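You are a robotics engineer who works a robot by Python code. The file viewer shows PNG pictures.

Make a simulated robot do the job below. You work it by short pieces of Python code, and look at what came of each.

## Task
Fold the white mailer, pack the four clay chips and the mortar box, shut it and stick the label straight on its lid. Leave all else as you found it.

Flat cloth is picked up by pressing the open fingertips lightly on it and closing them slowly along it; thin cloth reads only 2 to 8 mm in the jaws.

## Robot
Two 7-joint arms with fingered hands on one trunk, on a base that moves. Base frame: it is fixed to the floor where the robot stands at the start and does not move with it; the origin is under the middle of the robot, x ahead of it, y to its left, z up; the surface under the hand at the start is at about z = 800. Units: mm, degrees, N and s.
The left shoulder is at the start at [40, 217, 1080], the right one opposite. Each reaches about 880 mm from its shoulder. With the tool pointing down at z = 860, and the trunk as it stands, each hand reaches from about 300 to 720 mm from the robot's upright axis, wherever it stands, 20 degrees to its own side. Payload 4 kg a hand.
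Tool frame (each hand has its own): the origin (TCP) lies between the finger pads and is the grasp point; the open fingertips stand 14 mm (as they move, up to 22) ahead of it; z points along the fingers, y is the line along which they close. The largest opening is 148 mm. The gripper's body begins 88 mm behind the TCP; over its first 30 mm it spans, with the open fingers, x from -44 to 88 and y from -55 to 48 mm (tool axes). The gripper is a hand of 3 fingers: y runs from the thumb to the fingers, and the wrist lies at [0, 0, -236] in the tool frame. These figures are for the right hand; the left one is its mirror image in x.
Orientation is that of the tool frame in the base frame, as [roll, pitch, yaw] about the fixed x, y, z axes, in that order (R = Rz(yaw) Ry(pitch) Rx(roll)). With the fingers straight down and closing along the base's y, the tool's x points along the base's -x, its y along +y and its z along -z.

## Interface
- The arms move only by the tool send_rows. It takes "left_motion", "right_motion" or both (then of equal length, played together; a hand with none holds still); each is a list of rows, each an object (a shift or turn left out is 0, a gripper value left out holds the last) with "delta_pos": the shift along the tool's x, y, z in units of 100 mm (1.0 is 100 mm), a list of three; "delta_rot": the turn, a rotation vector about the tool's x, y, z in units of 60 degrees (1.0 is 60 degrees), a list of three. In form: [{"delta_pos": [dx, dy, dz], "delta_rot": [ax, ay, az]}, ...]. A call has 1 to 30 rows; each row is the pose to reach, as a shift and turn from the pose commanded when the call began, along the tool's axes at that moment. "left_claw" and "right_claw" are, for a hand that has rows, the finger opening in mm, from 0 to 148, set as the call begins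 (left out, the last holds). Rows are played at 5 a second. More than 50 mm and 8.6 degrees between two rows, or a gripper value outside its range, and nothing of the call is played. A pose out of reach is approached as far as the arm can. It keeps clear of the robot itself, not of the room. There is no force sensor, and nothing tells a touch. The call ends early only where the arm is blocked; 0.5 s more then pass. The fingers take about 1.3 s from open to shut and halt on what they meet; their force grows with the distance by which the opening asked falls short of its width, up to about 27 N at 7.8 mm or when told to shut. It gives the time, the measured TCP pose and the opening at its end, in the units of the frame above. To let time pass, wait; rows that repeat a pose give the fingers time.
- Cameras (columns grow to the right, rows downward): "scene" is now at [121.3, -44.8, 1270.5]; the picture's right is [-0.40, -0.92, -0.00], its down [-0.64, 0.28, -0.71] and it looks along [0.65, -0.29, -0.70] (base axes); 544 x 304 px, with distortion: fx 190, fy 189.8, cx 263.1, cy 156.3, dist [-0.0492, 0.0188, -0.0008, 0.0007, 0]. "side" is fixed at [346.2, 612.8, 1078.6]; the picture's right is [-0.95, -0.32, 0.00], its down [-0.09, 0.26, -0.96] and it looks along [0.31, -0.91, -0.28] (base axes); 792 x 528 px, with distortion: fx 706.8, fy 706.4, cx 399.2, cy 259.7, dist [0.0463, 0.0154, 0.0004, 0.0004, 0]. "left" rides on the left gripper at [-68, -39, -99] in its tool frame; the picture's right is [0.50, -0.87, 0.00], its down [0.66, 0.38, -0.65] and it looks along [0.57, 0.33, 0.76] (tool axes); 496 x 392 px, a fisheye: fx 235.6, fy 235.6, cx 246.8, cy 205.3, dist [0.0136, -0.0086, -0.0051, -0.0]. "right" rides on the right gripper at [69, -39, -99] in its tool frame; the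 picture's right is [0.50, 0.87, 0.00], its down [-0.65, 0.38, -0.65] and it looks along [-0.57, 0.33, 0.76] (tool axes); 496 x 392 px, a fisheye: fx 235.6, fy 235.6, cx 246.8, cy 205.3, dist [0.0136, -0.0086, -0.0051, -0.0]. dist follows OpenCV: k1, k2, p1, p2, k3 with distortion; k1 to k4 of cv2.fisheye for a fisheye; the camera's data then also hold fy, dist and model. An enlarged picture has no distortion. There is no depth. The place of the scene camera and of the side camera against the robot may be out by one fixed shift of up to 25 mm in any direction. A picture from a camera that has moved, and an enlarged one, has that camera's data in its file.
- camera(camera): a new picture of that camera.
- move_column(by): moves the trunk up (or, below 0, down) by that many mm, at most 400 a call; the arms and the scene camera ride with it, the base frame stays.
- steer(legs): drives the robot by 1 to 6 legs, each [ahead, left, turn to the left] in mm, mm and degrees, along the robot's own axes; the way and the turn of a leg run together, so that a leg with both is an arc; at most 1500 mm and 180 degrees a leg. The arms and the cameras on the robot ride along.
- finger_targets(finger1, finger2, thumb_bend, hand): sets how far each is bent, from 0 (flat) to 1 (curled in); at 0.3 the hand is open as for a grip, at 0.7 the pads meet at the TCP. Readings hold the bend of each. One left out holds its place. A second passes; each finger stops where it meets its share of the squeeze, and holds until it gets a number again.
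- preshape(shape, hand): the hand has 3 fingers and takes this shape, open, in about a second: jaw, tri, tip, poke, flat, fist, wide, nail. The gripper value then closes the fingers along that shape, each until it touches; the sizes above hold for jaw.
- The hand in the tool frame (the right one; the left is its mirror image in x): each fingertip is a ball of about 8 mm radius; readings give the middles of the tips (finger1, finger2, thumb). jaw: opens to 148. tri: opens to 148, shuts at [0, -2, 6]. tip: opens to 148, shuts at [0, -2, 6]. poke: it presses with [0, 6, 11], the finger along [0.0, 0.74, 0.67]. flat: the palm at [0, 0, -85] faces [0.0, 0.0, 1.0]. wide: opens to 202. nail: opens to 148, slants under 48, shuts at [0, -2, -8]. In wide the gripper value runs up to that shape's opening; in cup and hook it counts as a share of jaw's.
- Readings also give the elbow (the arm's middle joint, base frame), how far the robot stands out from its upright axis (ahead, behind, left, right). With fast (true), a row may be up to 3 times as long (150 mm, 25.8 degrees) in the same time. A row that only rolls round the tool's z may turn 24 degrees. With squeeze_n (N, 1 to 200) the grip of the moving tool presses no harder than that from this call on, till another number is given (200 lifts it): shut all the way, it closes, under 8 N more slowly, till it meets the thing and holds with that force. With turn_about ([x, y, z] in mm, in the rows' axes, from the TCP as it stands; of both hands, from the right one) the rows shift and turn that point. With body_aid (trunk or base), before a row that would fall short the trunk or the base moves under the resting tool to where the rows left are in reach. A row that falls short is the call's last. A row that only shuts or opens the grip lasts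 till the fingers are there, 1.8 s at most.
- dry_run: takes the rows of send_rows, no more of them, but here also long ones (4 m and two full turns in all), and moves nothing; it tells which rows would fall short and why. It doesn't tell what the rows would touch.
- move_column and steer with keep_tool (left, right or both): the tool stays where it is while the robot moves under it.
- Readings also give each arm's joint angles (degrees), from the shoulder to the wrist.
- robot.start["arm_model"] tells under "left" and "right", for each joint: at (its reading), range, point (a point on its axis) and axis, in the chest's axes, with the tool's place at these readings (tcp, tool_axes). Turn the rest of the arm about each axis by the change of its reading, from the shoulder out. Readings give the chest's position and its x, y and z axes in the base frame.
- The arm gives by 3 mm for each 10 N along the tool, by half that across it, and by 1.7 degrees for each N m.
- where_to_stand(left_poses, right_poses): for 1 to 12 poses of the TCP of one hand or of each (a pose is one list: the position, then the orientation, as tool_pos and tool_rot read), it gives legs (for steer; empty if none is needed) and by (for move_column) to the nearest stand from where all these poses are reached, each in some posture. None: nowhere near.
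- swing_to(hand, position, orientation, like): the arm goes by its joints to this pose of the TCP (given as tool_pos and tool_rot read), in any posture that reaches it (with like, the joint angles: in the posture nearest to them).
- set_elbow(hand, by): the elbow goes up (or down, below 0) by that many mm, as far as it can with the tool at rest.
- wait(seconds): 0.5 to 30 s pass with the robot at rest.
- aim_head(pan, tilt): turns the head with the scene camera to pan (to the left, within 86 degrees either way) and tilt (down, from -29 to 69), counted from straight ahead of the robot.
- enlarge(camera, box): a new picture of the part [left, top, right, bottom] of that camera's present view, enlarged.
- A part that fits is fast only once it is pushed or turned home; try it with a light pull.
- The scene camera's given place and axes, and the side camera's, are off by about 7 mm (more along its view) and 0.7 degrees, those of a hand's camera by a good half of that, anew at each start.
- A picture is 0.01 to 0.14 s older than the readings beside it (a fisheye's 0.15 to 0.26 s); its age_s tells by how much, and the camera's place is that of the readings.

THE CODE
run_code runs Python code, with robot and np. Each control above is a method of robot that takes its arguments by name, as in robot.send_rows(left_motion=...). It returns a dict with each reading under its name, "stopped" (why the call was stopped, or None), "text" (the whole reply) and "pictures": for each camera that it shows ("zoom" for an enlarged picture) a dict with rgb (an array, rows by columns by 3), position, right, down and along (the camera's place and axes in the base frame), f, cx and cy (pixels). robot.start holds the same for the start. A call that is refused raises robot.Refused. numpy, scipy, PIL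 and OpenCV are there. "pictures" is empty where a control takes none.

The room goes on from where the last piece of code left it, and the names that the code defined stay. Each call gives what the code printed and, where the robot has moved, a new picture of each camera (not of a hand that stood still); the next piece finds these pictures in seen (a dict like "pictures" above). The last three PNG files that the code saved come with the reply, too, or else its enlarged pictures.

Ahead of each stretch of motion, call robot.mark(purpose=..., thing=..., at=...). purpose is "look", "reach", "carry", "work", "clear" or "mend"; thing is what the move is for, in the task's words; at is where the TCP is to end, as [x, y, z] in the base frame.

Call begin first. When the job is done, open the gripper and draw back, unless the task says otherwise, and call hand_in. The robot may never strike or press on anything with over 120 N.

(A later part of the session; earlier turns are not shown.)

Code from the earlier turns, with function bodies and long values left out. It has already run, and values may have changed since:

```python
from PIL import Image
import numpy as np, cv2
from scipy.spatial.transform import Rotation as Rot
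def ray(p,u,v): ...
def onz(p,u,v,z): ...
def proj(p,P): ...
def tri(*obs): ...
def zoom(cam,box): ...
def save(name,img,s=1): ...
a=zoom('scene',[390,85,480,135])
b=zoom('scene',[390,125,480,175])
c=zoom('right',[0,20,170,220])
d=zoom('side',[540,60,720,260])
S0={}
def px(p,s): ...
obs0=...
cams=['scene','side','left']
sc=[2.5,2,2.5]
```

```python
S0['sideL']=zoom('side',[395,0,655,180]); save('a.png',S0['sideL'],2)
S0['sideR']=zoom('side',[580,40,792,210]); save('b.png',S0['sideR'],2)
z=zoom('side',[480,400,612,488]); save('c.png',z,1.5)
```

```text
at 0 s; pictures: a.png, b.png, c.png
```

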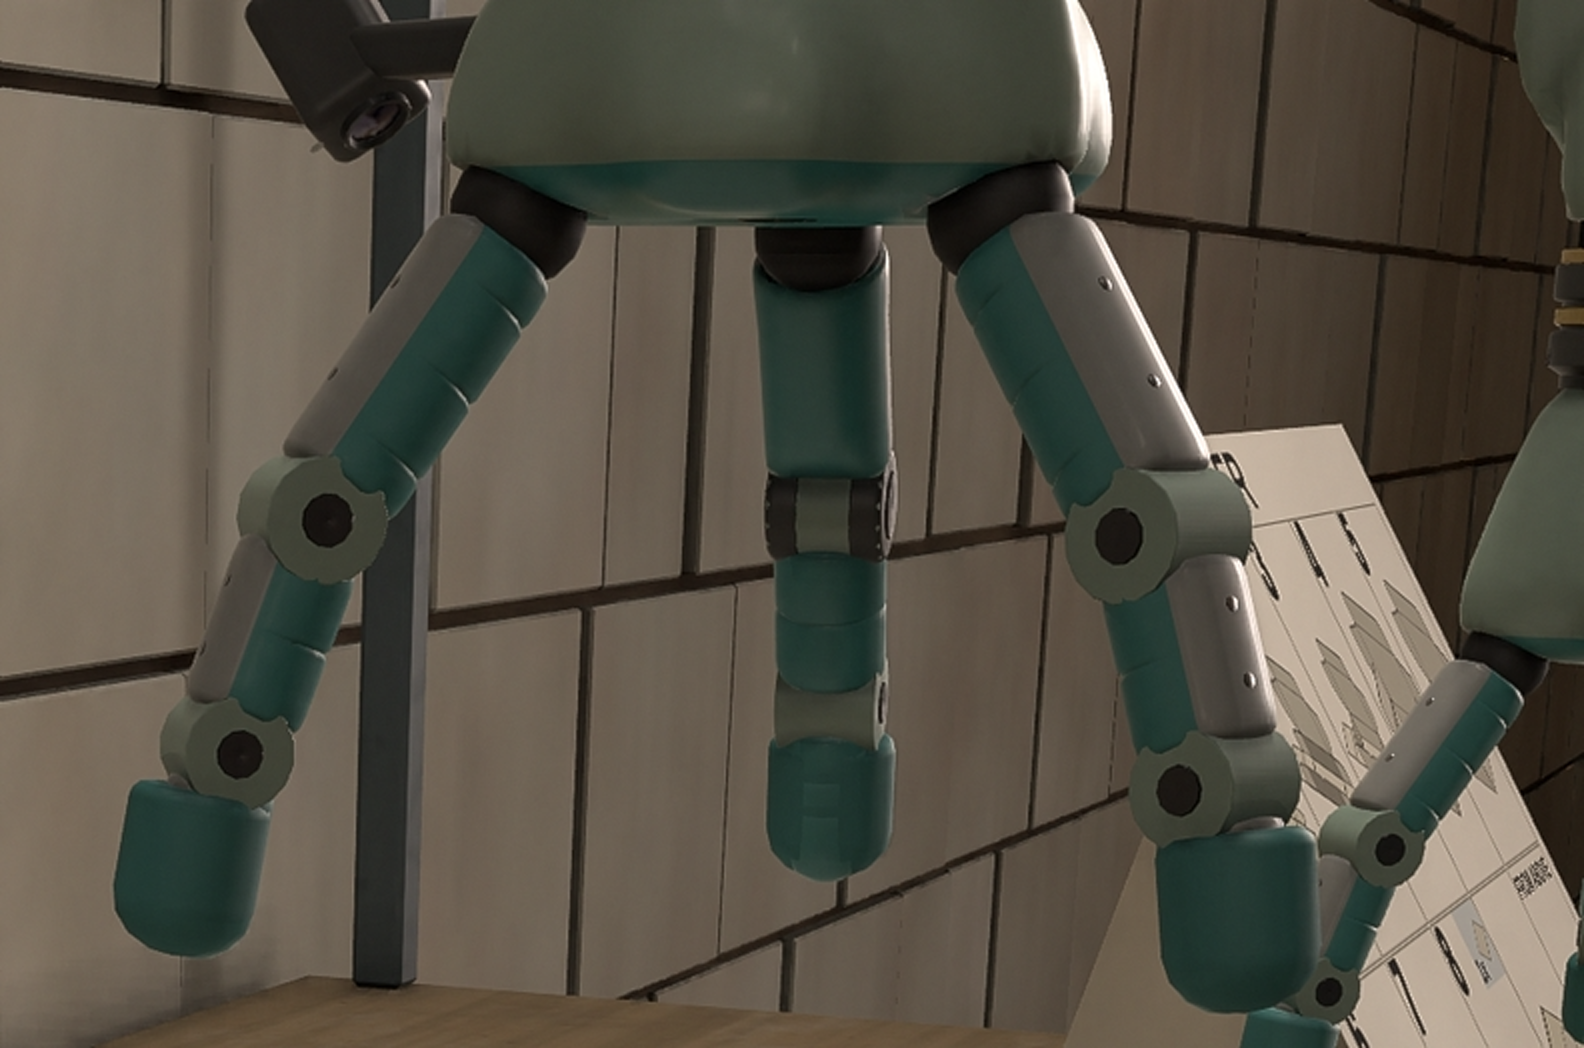

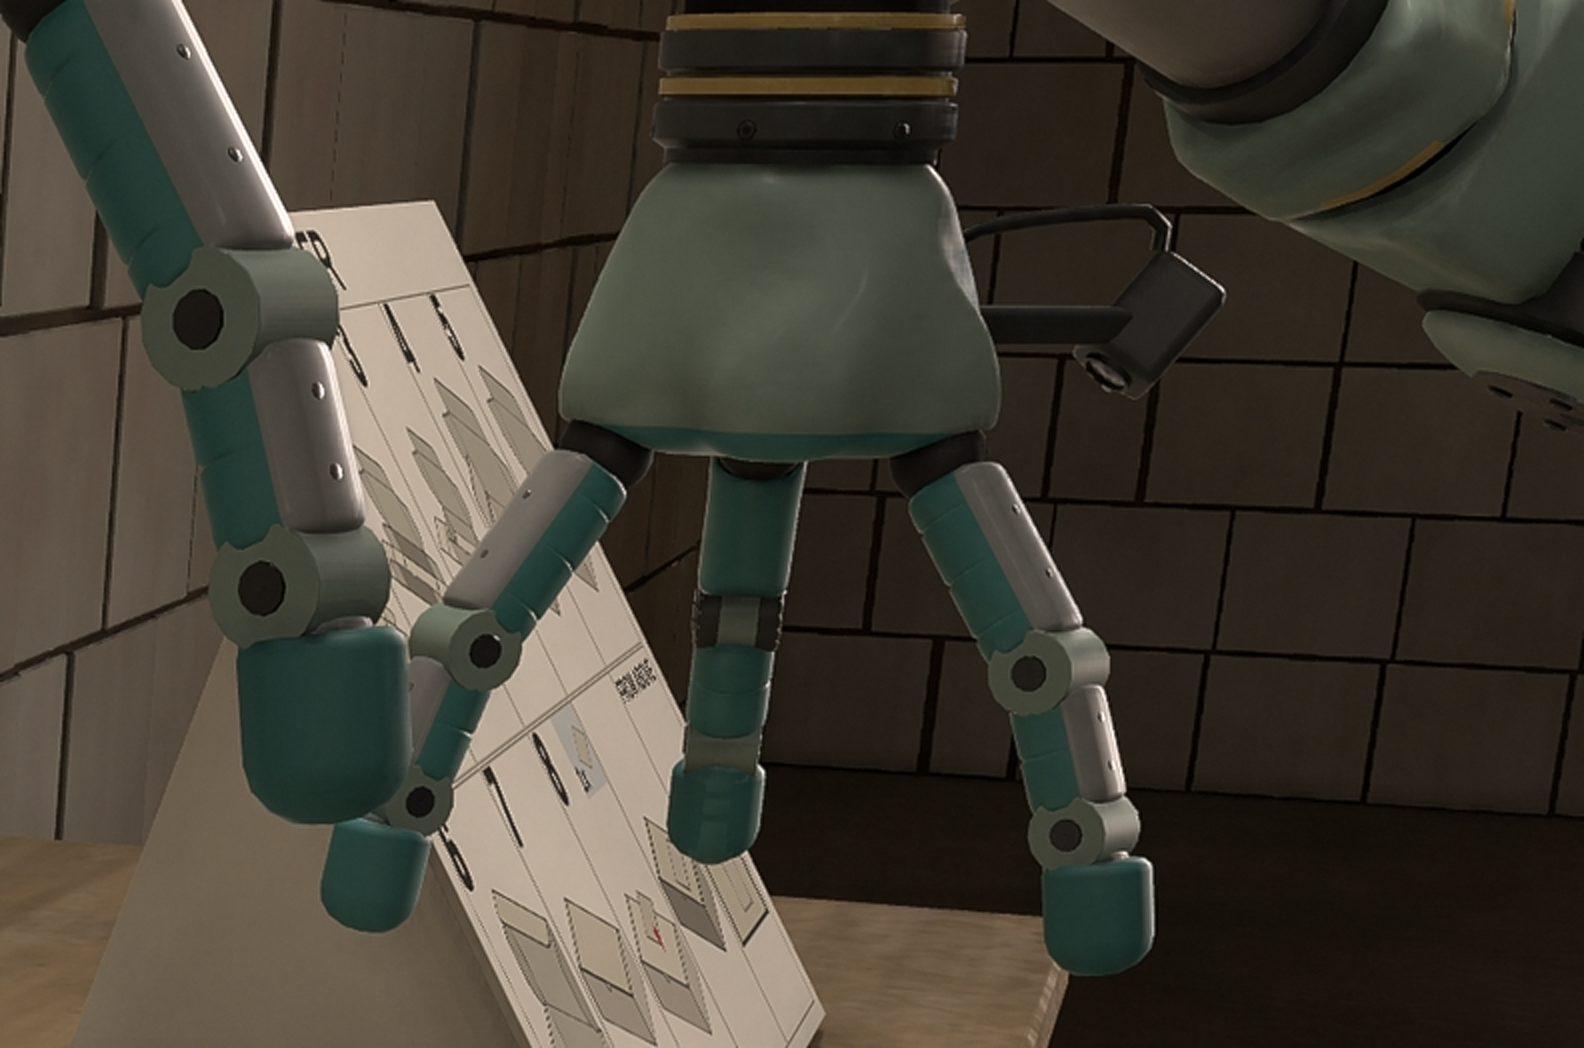

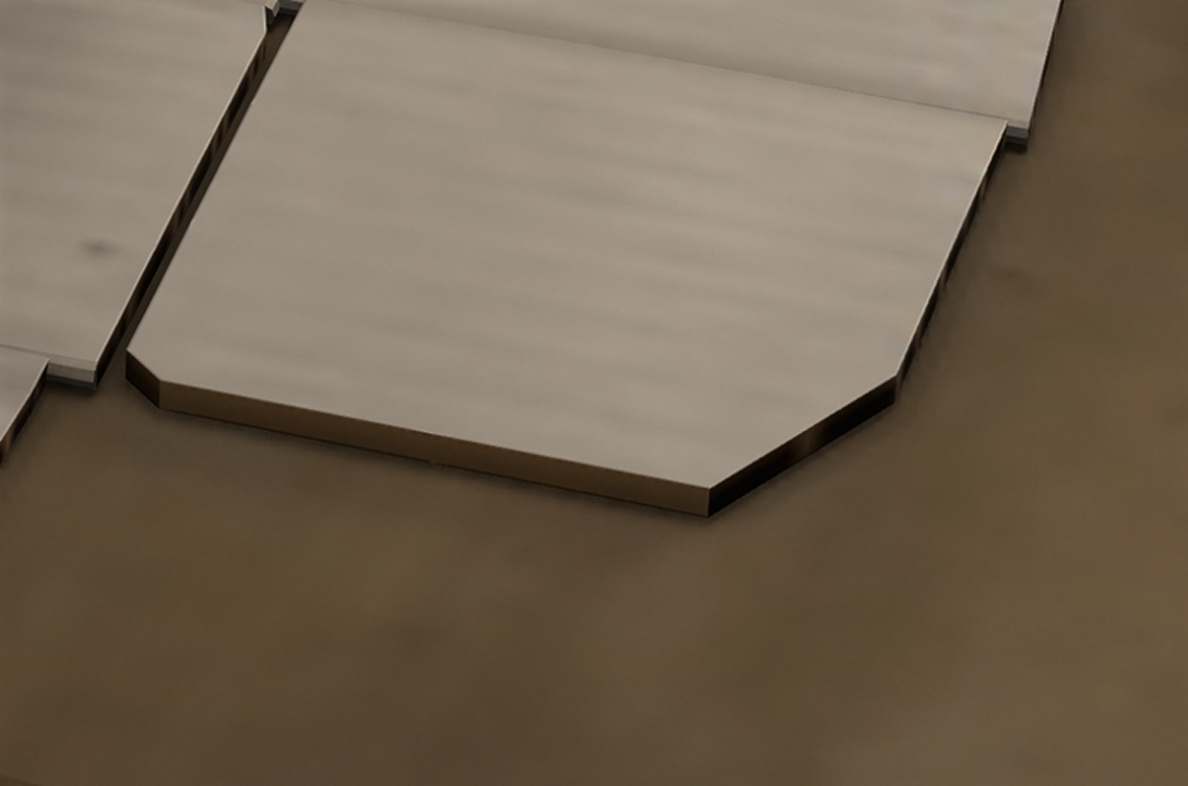

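```python
from scipy.optimize import least_squares
def Rm(rpy): return Rot.from_euler('xyz',rpy,degrees=True).as_matrix()
def tips(st,h):
    return np.array(st[h+'_tool_pos'])+np.array(st[h+'_fingertips'])@Rm(st[h+'_tool_rot']).T
CAL={c:np.zeros(6) for c in ['scene','side','left','right']}
def fix(p,cam,cal=None):
    c=(CAL if cal is None else cal)[cam]
    A=np.stack([p['right'],p['down'],p['along']],1).astype(float)
    U,_,Vt=np.linalg.svd(A);A=U@Vt
    q=dict(p); q['position']=np.array(p['position'])+A@c[:3]
    B=A@Rot.from_rotvec(np.radians(c[3:])).as_matrix()
    q['right'],q['down'],q['along']=B.T
    return q
st0=robot.start
TL=tips(st0,'left');TR=tips(st0,'right');print(TL,TR)
OBS=[] # (cam,pic,name or xyz,u,v,sigma_deg)
for n,o in obs0.items():
    for c,p,s in zip(cams,o,sc):
        if p: OBS.append((c,S0[c],n,*px(p,s),0.12 if c=='left' else 0.05))
for n,p in {'FR':(756,620),'BR':(513,807),'sRF':(697,679),'sRB':(571,774),'iRF':(416,477),'iRB':(235,701),'wR':(902,510),'BL':(859,926)}.items():
    OBS.append(('right',S0['rz'],n,*px(p,2.5),0.12))
for X,p in zip([TL[1],TL[0],TL[2]],[(1240,953),(190,901),(829,833)]):
    pass
# assign by nearest projection
def addtip(cam,pic,p,s,T,sig):
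    u=px(p,s);pr=proj(pic,T);i=np.argmin(np.linalg.norm(pr-u,axis=1));OBS.append((cam,pic,T[i],*u,sig));print(cam,i,pr[i],u)
for p in [(1240,953),(190,901),(829,833)]: addtip('side',S0['sideL'],p,2,TL,0.12)
for p in [(371,896),(1098,937),(714,830)]: addtip('side',S0['sideR'],p,2,TR,0.1)
for p in [(338,427),(656,201)]: addtip('scene',S0['scene'],p,2.5,TL,0.3)
addtip('scene',S0['scene'],(1251,252),2.5,TR,0.3)
def bundle(OBS,x0pts):
    names=list(x0pts)
    cs=['scene','side','left','right']
    def unpack(x):
        cal={c:x[6*i:6*i+6] for i,c in enumerate(cs)}
        z=x[24];P={n:np.array([x[25+2*i],x[26+2*i],z]) for i,n in enumerate(names)}
        return cal,P
    def res(x):
        cal,P=unpack(x);r=[]
        for c,pic,n,u,v,s in OBS:
            q=fix(pic,c,cal);X=P[n] if isinstance(n,str) else n
            r+=list((proj(q,X)[0]-[u,v])/pic['f']*57.3/s)
        for c in cs:
            sp,sr=((14,0.5) if c in('scene','side') else (2.5,0.3))
            r+=list(cal[c][:3]/sp)+list(cal[c][3:]/sr)
        return np.array(r)
    x0=np.concatenate([np.concatenate([CAL[c] for c in cs]),[803],np.concatenate([x0pts[n][:2] for n in names])])
    s=least_squares(res,x0,loss='soft_l1')
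    cal,P=unpack(s.x);cov=np.linalg.inv(s.jac.T@s.jac)
    print('rms',np.sqrt(np.mean(s.fun**2)),'z',s.x[24],'+-',np.sqrt(cov[24,24]))
    return cal,P,s
x0pts={n:onz(S0['scene'],*px(o[0],2.5),802) for n,o in obs0.items()}
cal,P,s=bundle(OBS,x0pts)
for c in cal: print(c,np.round(cal[c],2).tolist())
for n in P: print(n,P[n])
CAL.update(cal)
print(s.fun)
```

```text
[[ 524.1   38.5 1014. ]
 [ 382.1   37.9 1013. ]
 [ 453.1  -85.5 1013.5]] [[ 244.2 -375.7  930. ]
 [ 386.7 -375.4  928.9]
 [ 314.8 -498.4  929.6]]
side 1 [587.  418.2] (619.75, 476.25)
side 0 [ 79.5 396.4] (94.75, 450.25)
side 2 [394.1 366.9] (414.25, 416.25)
side 1 [172.2 405.5] (185.25, 447.75)
side 0 [527.3 420. ] (548.75, 468.25)
side 2 [342.5 373.4] (356.75, 414.75)
scene 1 [138.2 165.1] (134.9, 170.5)
scene 2 [261.9  78.4] (262.1, 80.1)
scene 1 [505.1 102.5] (500.1, 100.5)
rms 0.5822377348934564 z 803.5585836925312 +- 1.3637531040493645
scene [1.72, -9.18, -0.67, -1.08, 0.09, 0.28]
side [-5.45, -16.36, 10.37, 0.02, 0.15, -0.53]
left [4.47, -3.31, 1.12, 0.07, 0.03, 0.17]
right [-0.27, 3.9, -2.95, -0.18, -0.05, 0.05]
FL [439.6  34.8 803.6]
FR [ 428.2 -212.   803.6]
BL [604.6  27.5 803.6]
BR [ 593.3 -218.8  803.6]
sLF [479.5  28.  803.6]
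sLB [565.2  24.1 803.6]
sRF [ 468.3 -208.5  803.6]
sRB [ 554.4 -212.2  803.6]
iLF [454.4 185.2 803.6]
iLB [604.4 178.4 803.6]
iRF [ 429.5 -362.2  803.6]
iRB [ 579.2 -368.3  803.6]
wL [369.   36.5 803.6]
wR [ 358.5 -207.8  803.6]
[-1.5 -0.2  0.9 -0.5  0.6 -1.3  0.4 -0.3  0.1  0.8 -0.3 -0.  -0.8 -0.9  0.6 -0.6  0.2  0.   0.2  0.4 -0.3  0.1  0.1 -0.1 -0.2  0.   0.   0.4 -0.1  0.2 -0.
  0.1  0.1 -0.2 -0.3 -0.1  0.1  0.4  0.1  0.1 -0.2  0.6 -0.2  0.   0.4  0.6 -0.9  0.6  0.5 -0.2  0.2  0.3 -0.4 -0.1  0.2  0.3 -0.4  0.4  0.1  0.   0.1  0.1
  0.  -0.8  0.6 -0.5 -0.6  1.3  0.3 -0.  -0.2 -0.6 -0.1 -0.2  0.2  0.1 -0.1  0.3 -0.4 -0.6 -0.7 -0.3 -0.   0.1 -0.   0.3  0.7  0.3  0.2 -0.  -1.1  0.9  0.5
 -0.3 -0.1 -0.2  0.6 -0.1 -0.5 -0.3  0.3 -0.3  0.9 -0.5 -1.3  0.1  1.4  0.5  0.1 -0.7 -0.  -2.2  0.2  0.6 -0.4 -1.2  0.7  0.   0.3 -1.1  1.8 -1.3  0.4  0.2
  0.1  0.6 -0.1  1.6 -1.2 -0.6 -0.2  0.2]
at 0 s; pictures: none, as the robot has not moved
```

```python
def Z(cam,box): return fix(zoom(cam,box),cam)
def CAM(cam): return fix(robot.camera(camera=cam)['pictures'][cam],cam)
def ortho(pics,xr,yr,z,res=1.0,grid=50):
    xs=np.arange(xr[1],xr[0],-res);ys=np.arange(yr[1],yr[0],-res)
    X,Y=np.meshgrid(xs,ys,indexing='ij');Pn=np.stack([X.ravel(),Y.ravel(),np.full(X.size,z)],1)
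    out=np.zeros((*X.shape,3),np.uint8)
    for p in pics:
        D=Pn-p['position'];C=np.stack([D@p['right'],D@p['down'],D@p['along']],1)
        if p.get('model'): uv=proj(p,Pn)
        else: uv=np.stack([p['f']*C[:,0]/C[:,2]+p['cx'],p['f']*C[:,1]/C[:,2]+p['cy']],1)
        h,w=p['rgb'].shape[:2]
        ok=((uv[:,0]>2)&(uv[:,0]<w-3)&(uv[:,1]>2)&(uv[:,1]<h-3)&(C[:,2]>0)).reshape(X.shape)
        im=cv2.remap(p['rgb'],uv[:,0].reshape(X.shape).astype(np.float32),uv[:,1].reshape(X.shape).astype(np.float32),cv2.INTER_CUBIC)
        out[ok]=im[ok]
    if grid:
        ov=out.copy()
        for x in np.arange(np.ceil(xr[0]/grid)*grid,xr[1],grid):
            r=int(round((xr[1]-x)/res));cv2.line(ov,(0,r),(out.shape[1],r),(0,255,255),1)
        for y in np.arange(np.ceil(yr[0]/grid)*grid,yr[1],grid):
            c=int(round((yr[1]-y)/res));cv2.line(ov,(c,0),(c,out.shape[0]),(0,255,255),1)
        out=cv2.addWeighted(ov,0.3,out,0.7,0)
        for x in np.arange(np.ceil(xr[0]/grid)*grid,xr[1],grid):
            cv2.putText(out,str(int(x)),(2,int((xr[1]-x)/res)-2),0,0.45,(255,255,0),1)
        for y in np.arange(np.ceil(yr[0]/grid)*grid,yr[1],grid):
            cv2.putText(out,str(int(y)),(int((yr[1]-y)/res)+2,12),0,0.45,(255,255,0),1)
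    return out
tiles=[Z('scene',[l,t,l+110,t+62]) for l in range(60,420,90) for t in range(70,270,48)]
save('a.png',ortho(tiles,(250,1100),(-850,350),803.5,0.8))
st=[Z('side',[l,t,l+264,t+176]) for l in (0,176,352,528) for t in (150,250,352)]
save('b.png',ortho(st,(250,1100),(-850,350),803.5,0.8))
```

```text
Traceback (most recent call last):
  File "code7", line 28, in <module>
    tiles=[Z('scene',[l,t,l+110,t+62]) for l in range(60,420,90) for t in range(70,270,48)]
           ~^^^^^^^^^^^^^^^^^^^^^^^^^^
  File "code7", line 2, in Z
    def Z(cam,box): return fix(zoom(cam,box),cam)
                               ~~~~^^^^^^^^^
  File "code2", line 38, in zoom
    return robot.enlarge(camera=cam,box=[int(b) for b in box])['pictures']['zoom']
           ~~~~~~~~~~~~~^^^^^^^^^^^^^^^^^^^^^^^^^^^^^^^^^^^^^^
Refused: 324 is not a number from 0 to 304
at 0 s; pictures: 018_zoom.png, 019_zoom.png, 020_zoom.png
```

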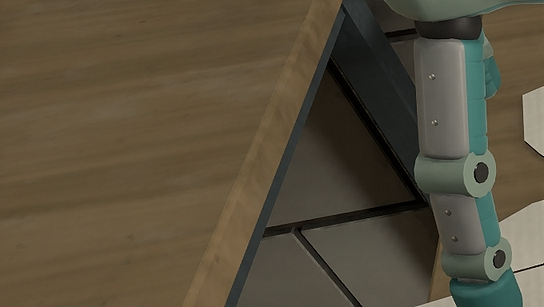

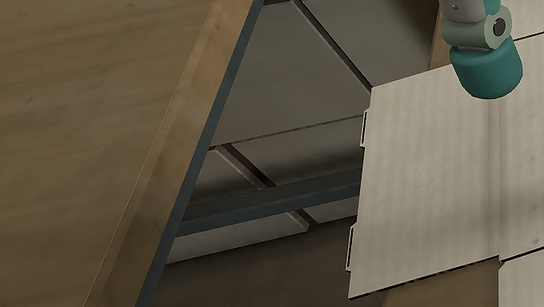

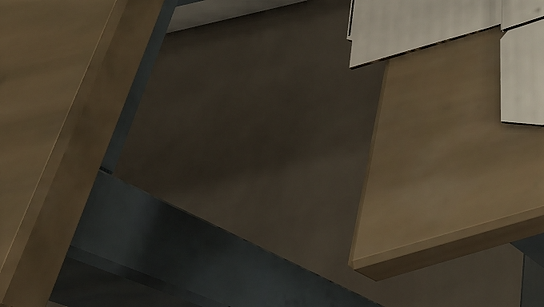

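```python
tiles=[Z('scene',[l,t,l+110,t+62]) for l in range(60,420,90) for t in (70,118,166,214)]
save('a.png',ortho(tiles,(250,1100),(-850,350),803.5,0.8))
stl=[Z('side',[l,t,l+264,t+176]) for l in (0,176,352,528) for t in (150,250,352)]
save('b.png',ortho(stl,(250,1100),(-850,350),803.5,0.8))
```

```text
at 0 s; pictures: a.png, b.png
```

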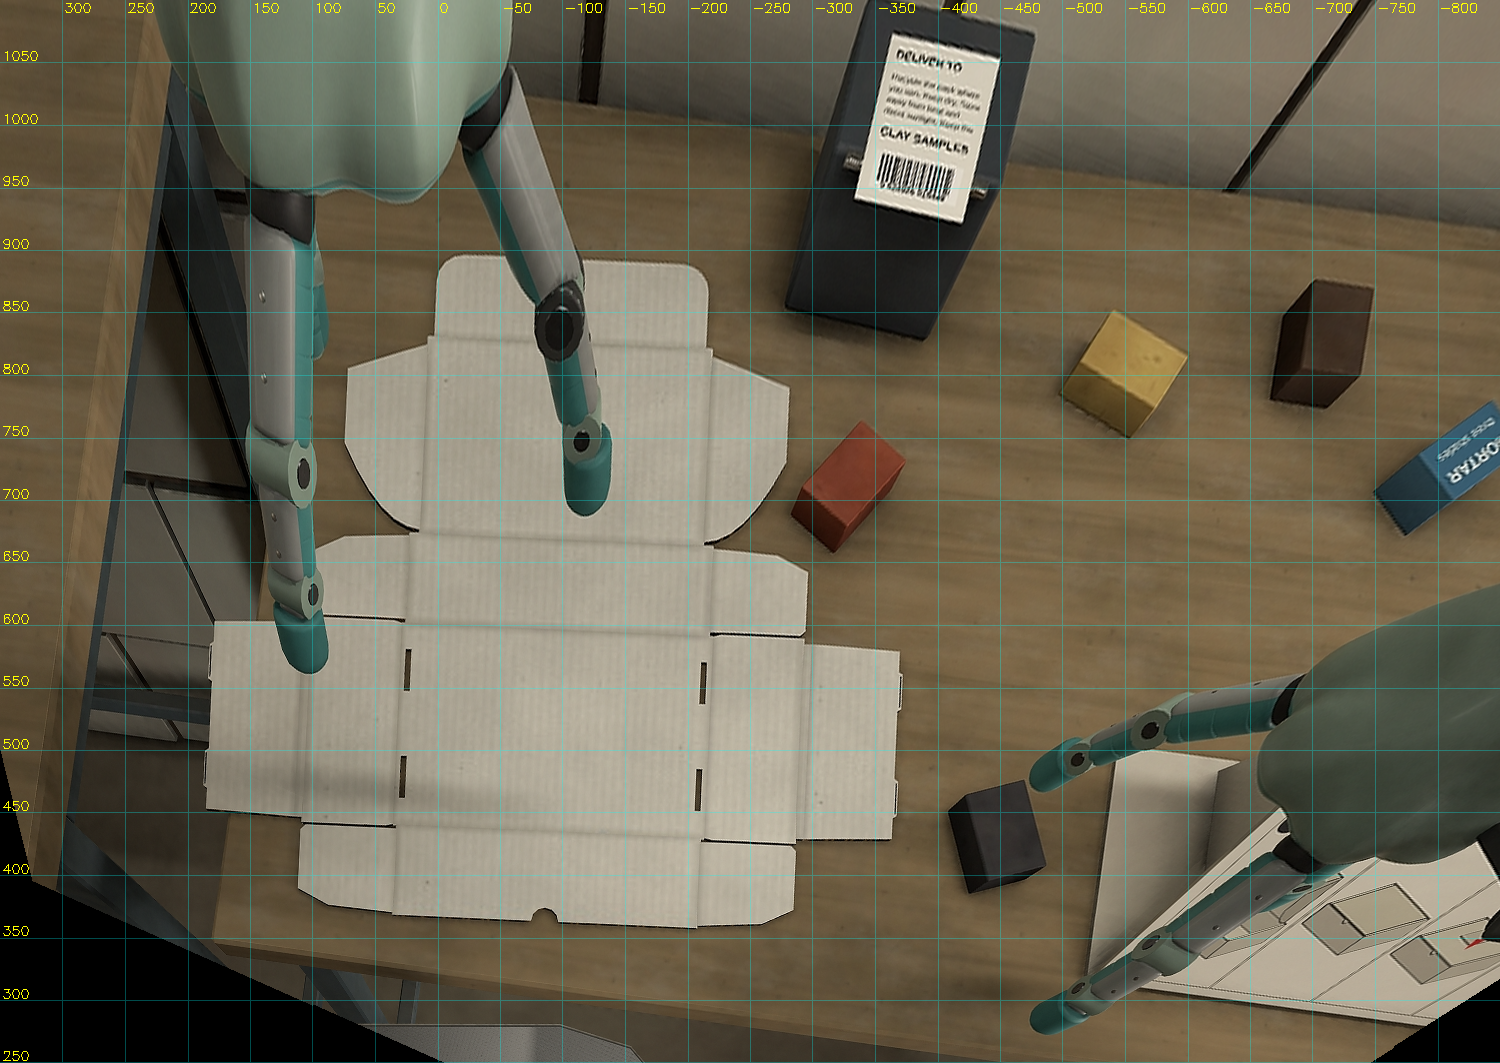

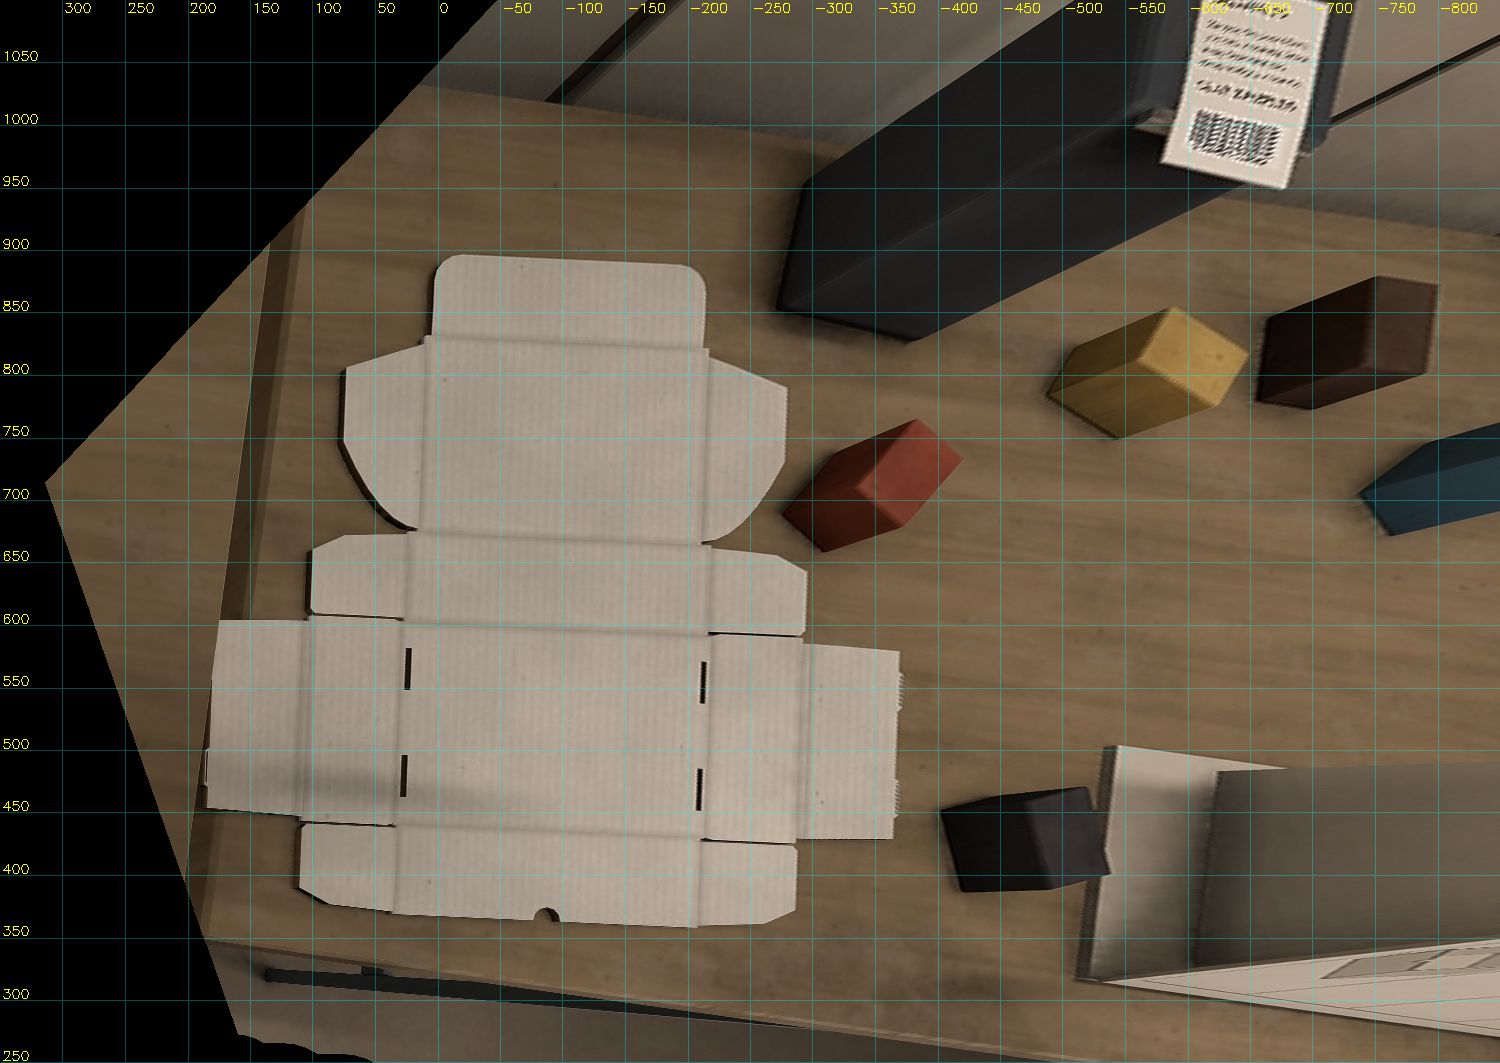

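```python
def toframe(p,o,yaw):
    R=Rm([0,0,yaw]);q=dict(p)
    q['position']=R.T@(p['position']-np.array([o[0],o[1],0.]))
    for k in('right','down','along'): q[k]=R.T@p[k]
    return q
BO=np.array([516.4,-92.1]);BY=-2.6
tiles2=[Z('scene',[l,t,l+92,t+52]) for l in range(125,300,60) for t in range(100,230,36)]
save('a.png',ortho([toframe(p,BO,BY) for p in tiles+tiles2],(-170,170),(-20,300),803.5,0.25,grid=20))
save('b.png',ortho([toframe(p,BO,BY) for p in tiles+tiles2],(-170,400),(-300,20),803.5,0.4,grid=20))
z=Z('scene',[165,180,205,215]);save('c.png',z,2)
```

```text
at 0 s; pictures: a.png, b.png, c.png
```

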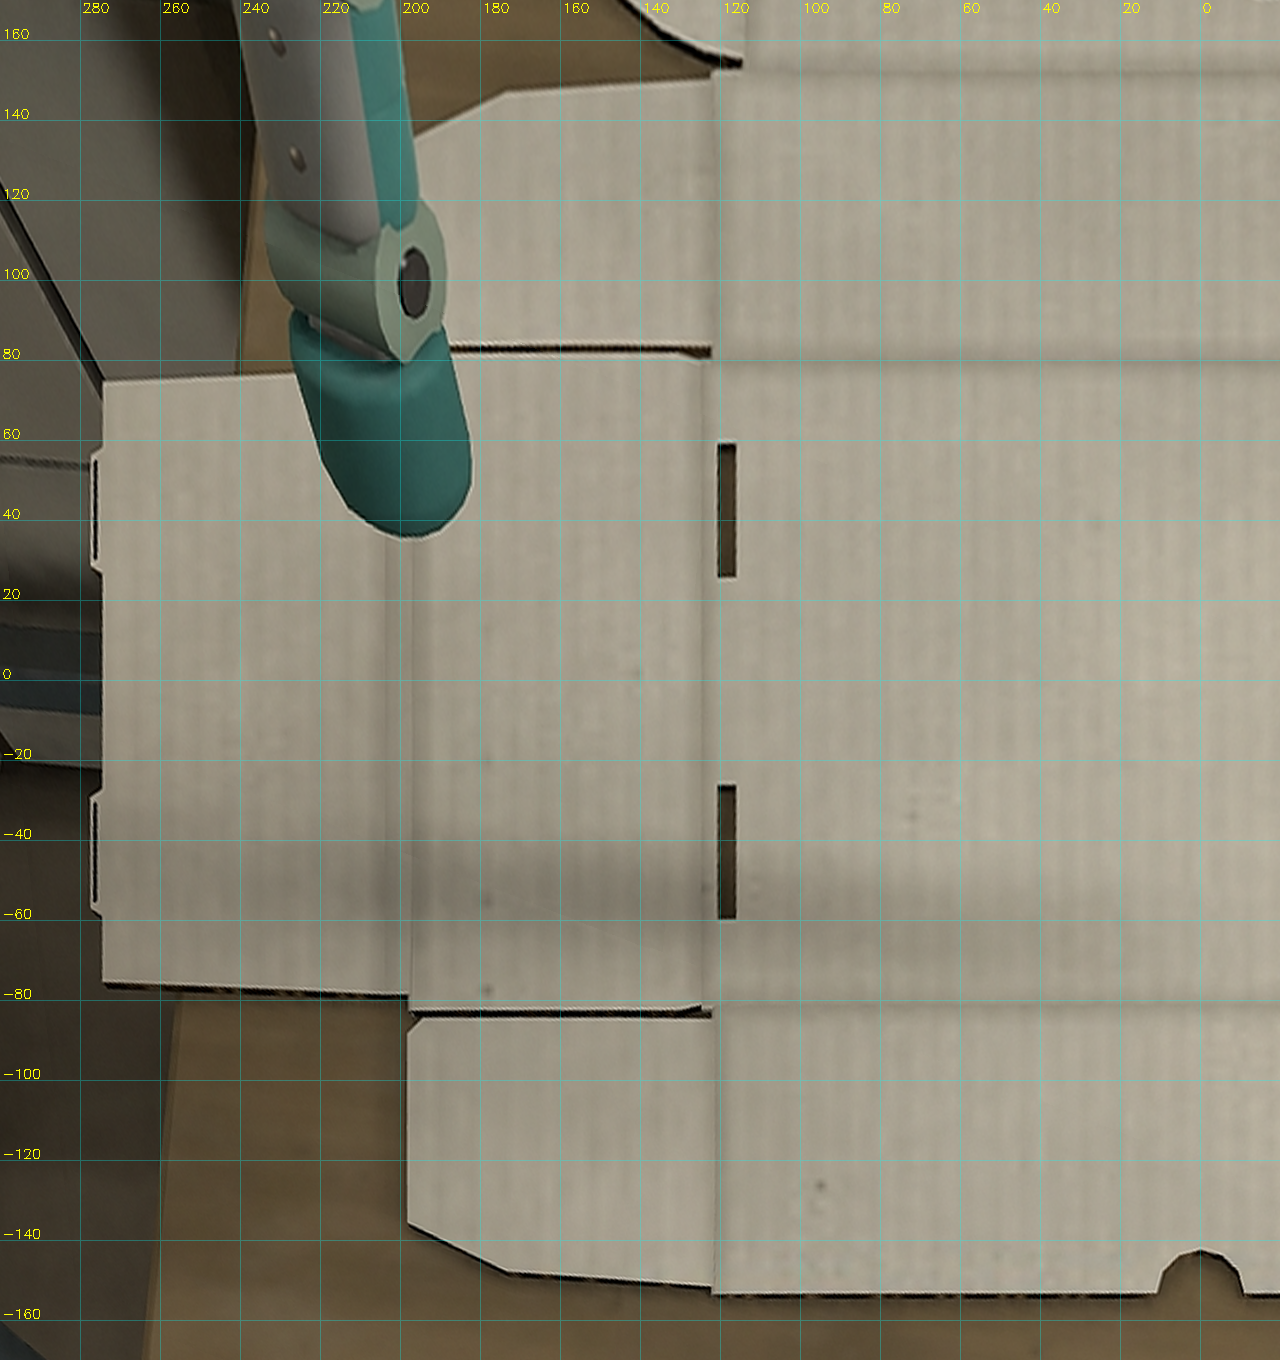

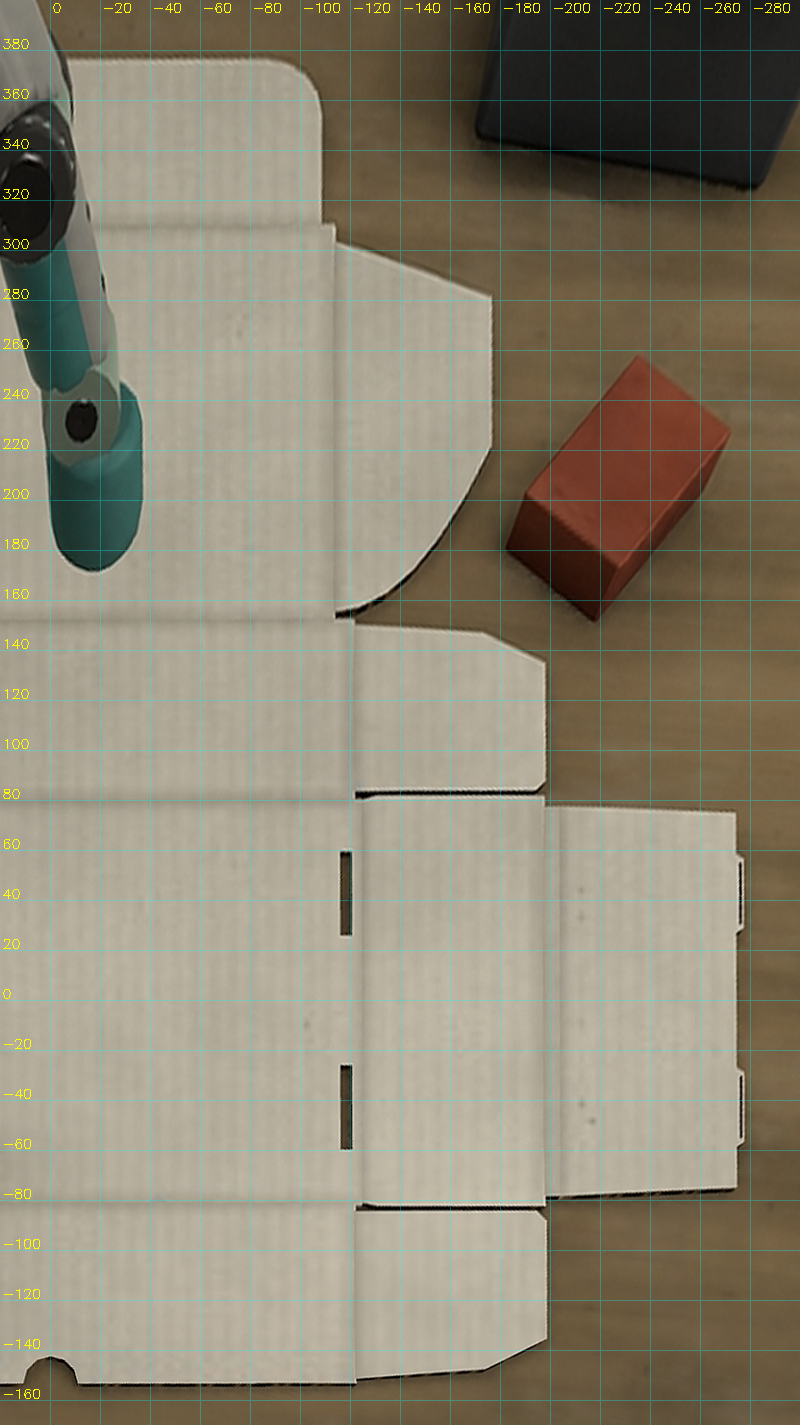

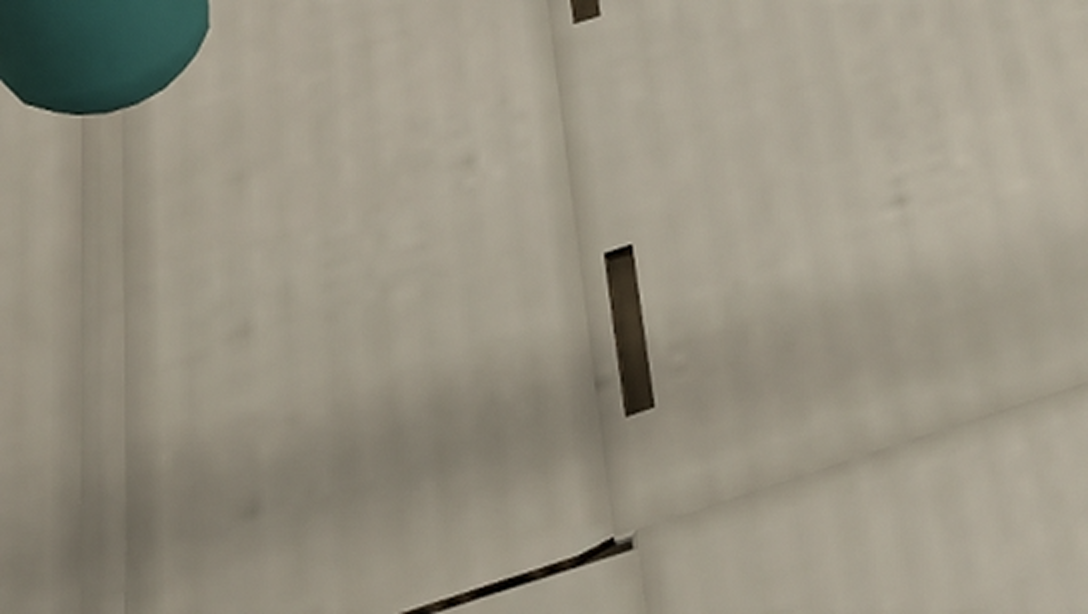

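```python
sc0=CAM('scene');sd0=CAM('side');lf0=CAM('left');rt0=CAM('right')
# bellows silhouette
for uv in [(752,400),(778,280),(745,500)]:
    o,d=ray(sd0,*uv)
    print('bellows',[o+d*(y-o[1])/d[1] for y in (120,60,0)])
z=Z('scene',[40,200,340,304]);save('a.png',z,2.5);ZA=z
# finger joints: left hand right-most finger in the side zoom, in the finger's own plane
sl=fix(S0['sideL'],'side');Rl=Rm(st0['left_tool_rot']);pl=np.array(st0['left_tool_pos'])
def inplane(pic,uv,az,off):
    n=Rl@np.array([-np.sin(az),np.cos(az),0]);o,d=ray(pic,*uv)
    out=[]
    for s in(1,-1):
        t=((pl+s*off*n-o)@n)/(d@n);out.append((t,o+t*d))
    X=min(out,key=lambda a:a[0])[1];L=Rl.T@(X-pl);return np.array([L[0]*np.cos(az)+L[1]*np.sin(az),L[2]])
for nm,uv in [('j2',(1119,537)),('j3',(1180,790))]: print(nm,inplane(sl,px(uv,2),np.radians(30),9))
for nm,uv in [('j2',(327,520)),('j3',(239,754))]: print(nm,inplane(sl,px(uv,2),np.radians(150),9))
print('j1',inplane(sl,px((995,205),2),np.radians(30),0),inplane(sl,px((525,205),2),np.radians(150),0))
print('tip',inplane(sl,px((1240,1013),2),np.radians(30),0),inplane(sl,px((190,957),2),np.radians(150),0))
ZB=Z('side',[190,170,480,285]);save('b.png',ZB,2)
ZC=Z('scene',[232,78,368,138]);save('c.png',ZC,2.5)
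```

```text
bellows [array([270.2, 120. , 875. ]), array([259.5,  60. , 848. ]), array([248.8,   0. , 820.9])]
bellows [array([266.3, 120. , 958.3]), array([255.2,  60. , 941.7]), array([244. ,   0. , 925.1])]
bellows [array([265.5, 120. , 800.9]), array([254.2,  60. , 764.7]), array([243. ,   0. , 728.4])]
j2 [ 65.2 -47.4]
j3 [ 77.4 -16.1]
j2 [ 67.1 -47.2]
j3 [ 78.8 -15.7]
j1 [ 35.6 -89. ] [ 37.7 -89. ]
tip [83.5 13. ] [83.1 13.7]
at 0 s; pictures: a.png, b.png, c.png
```

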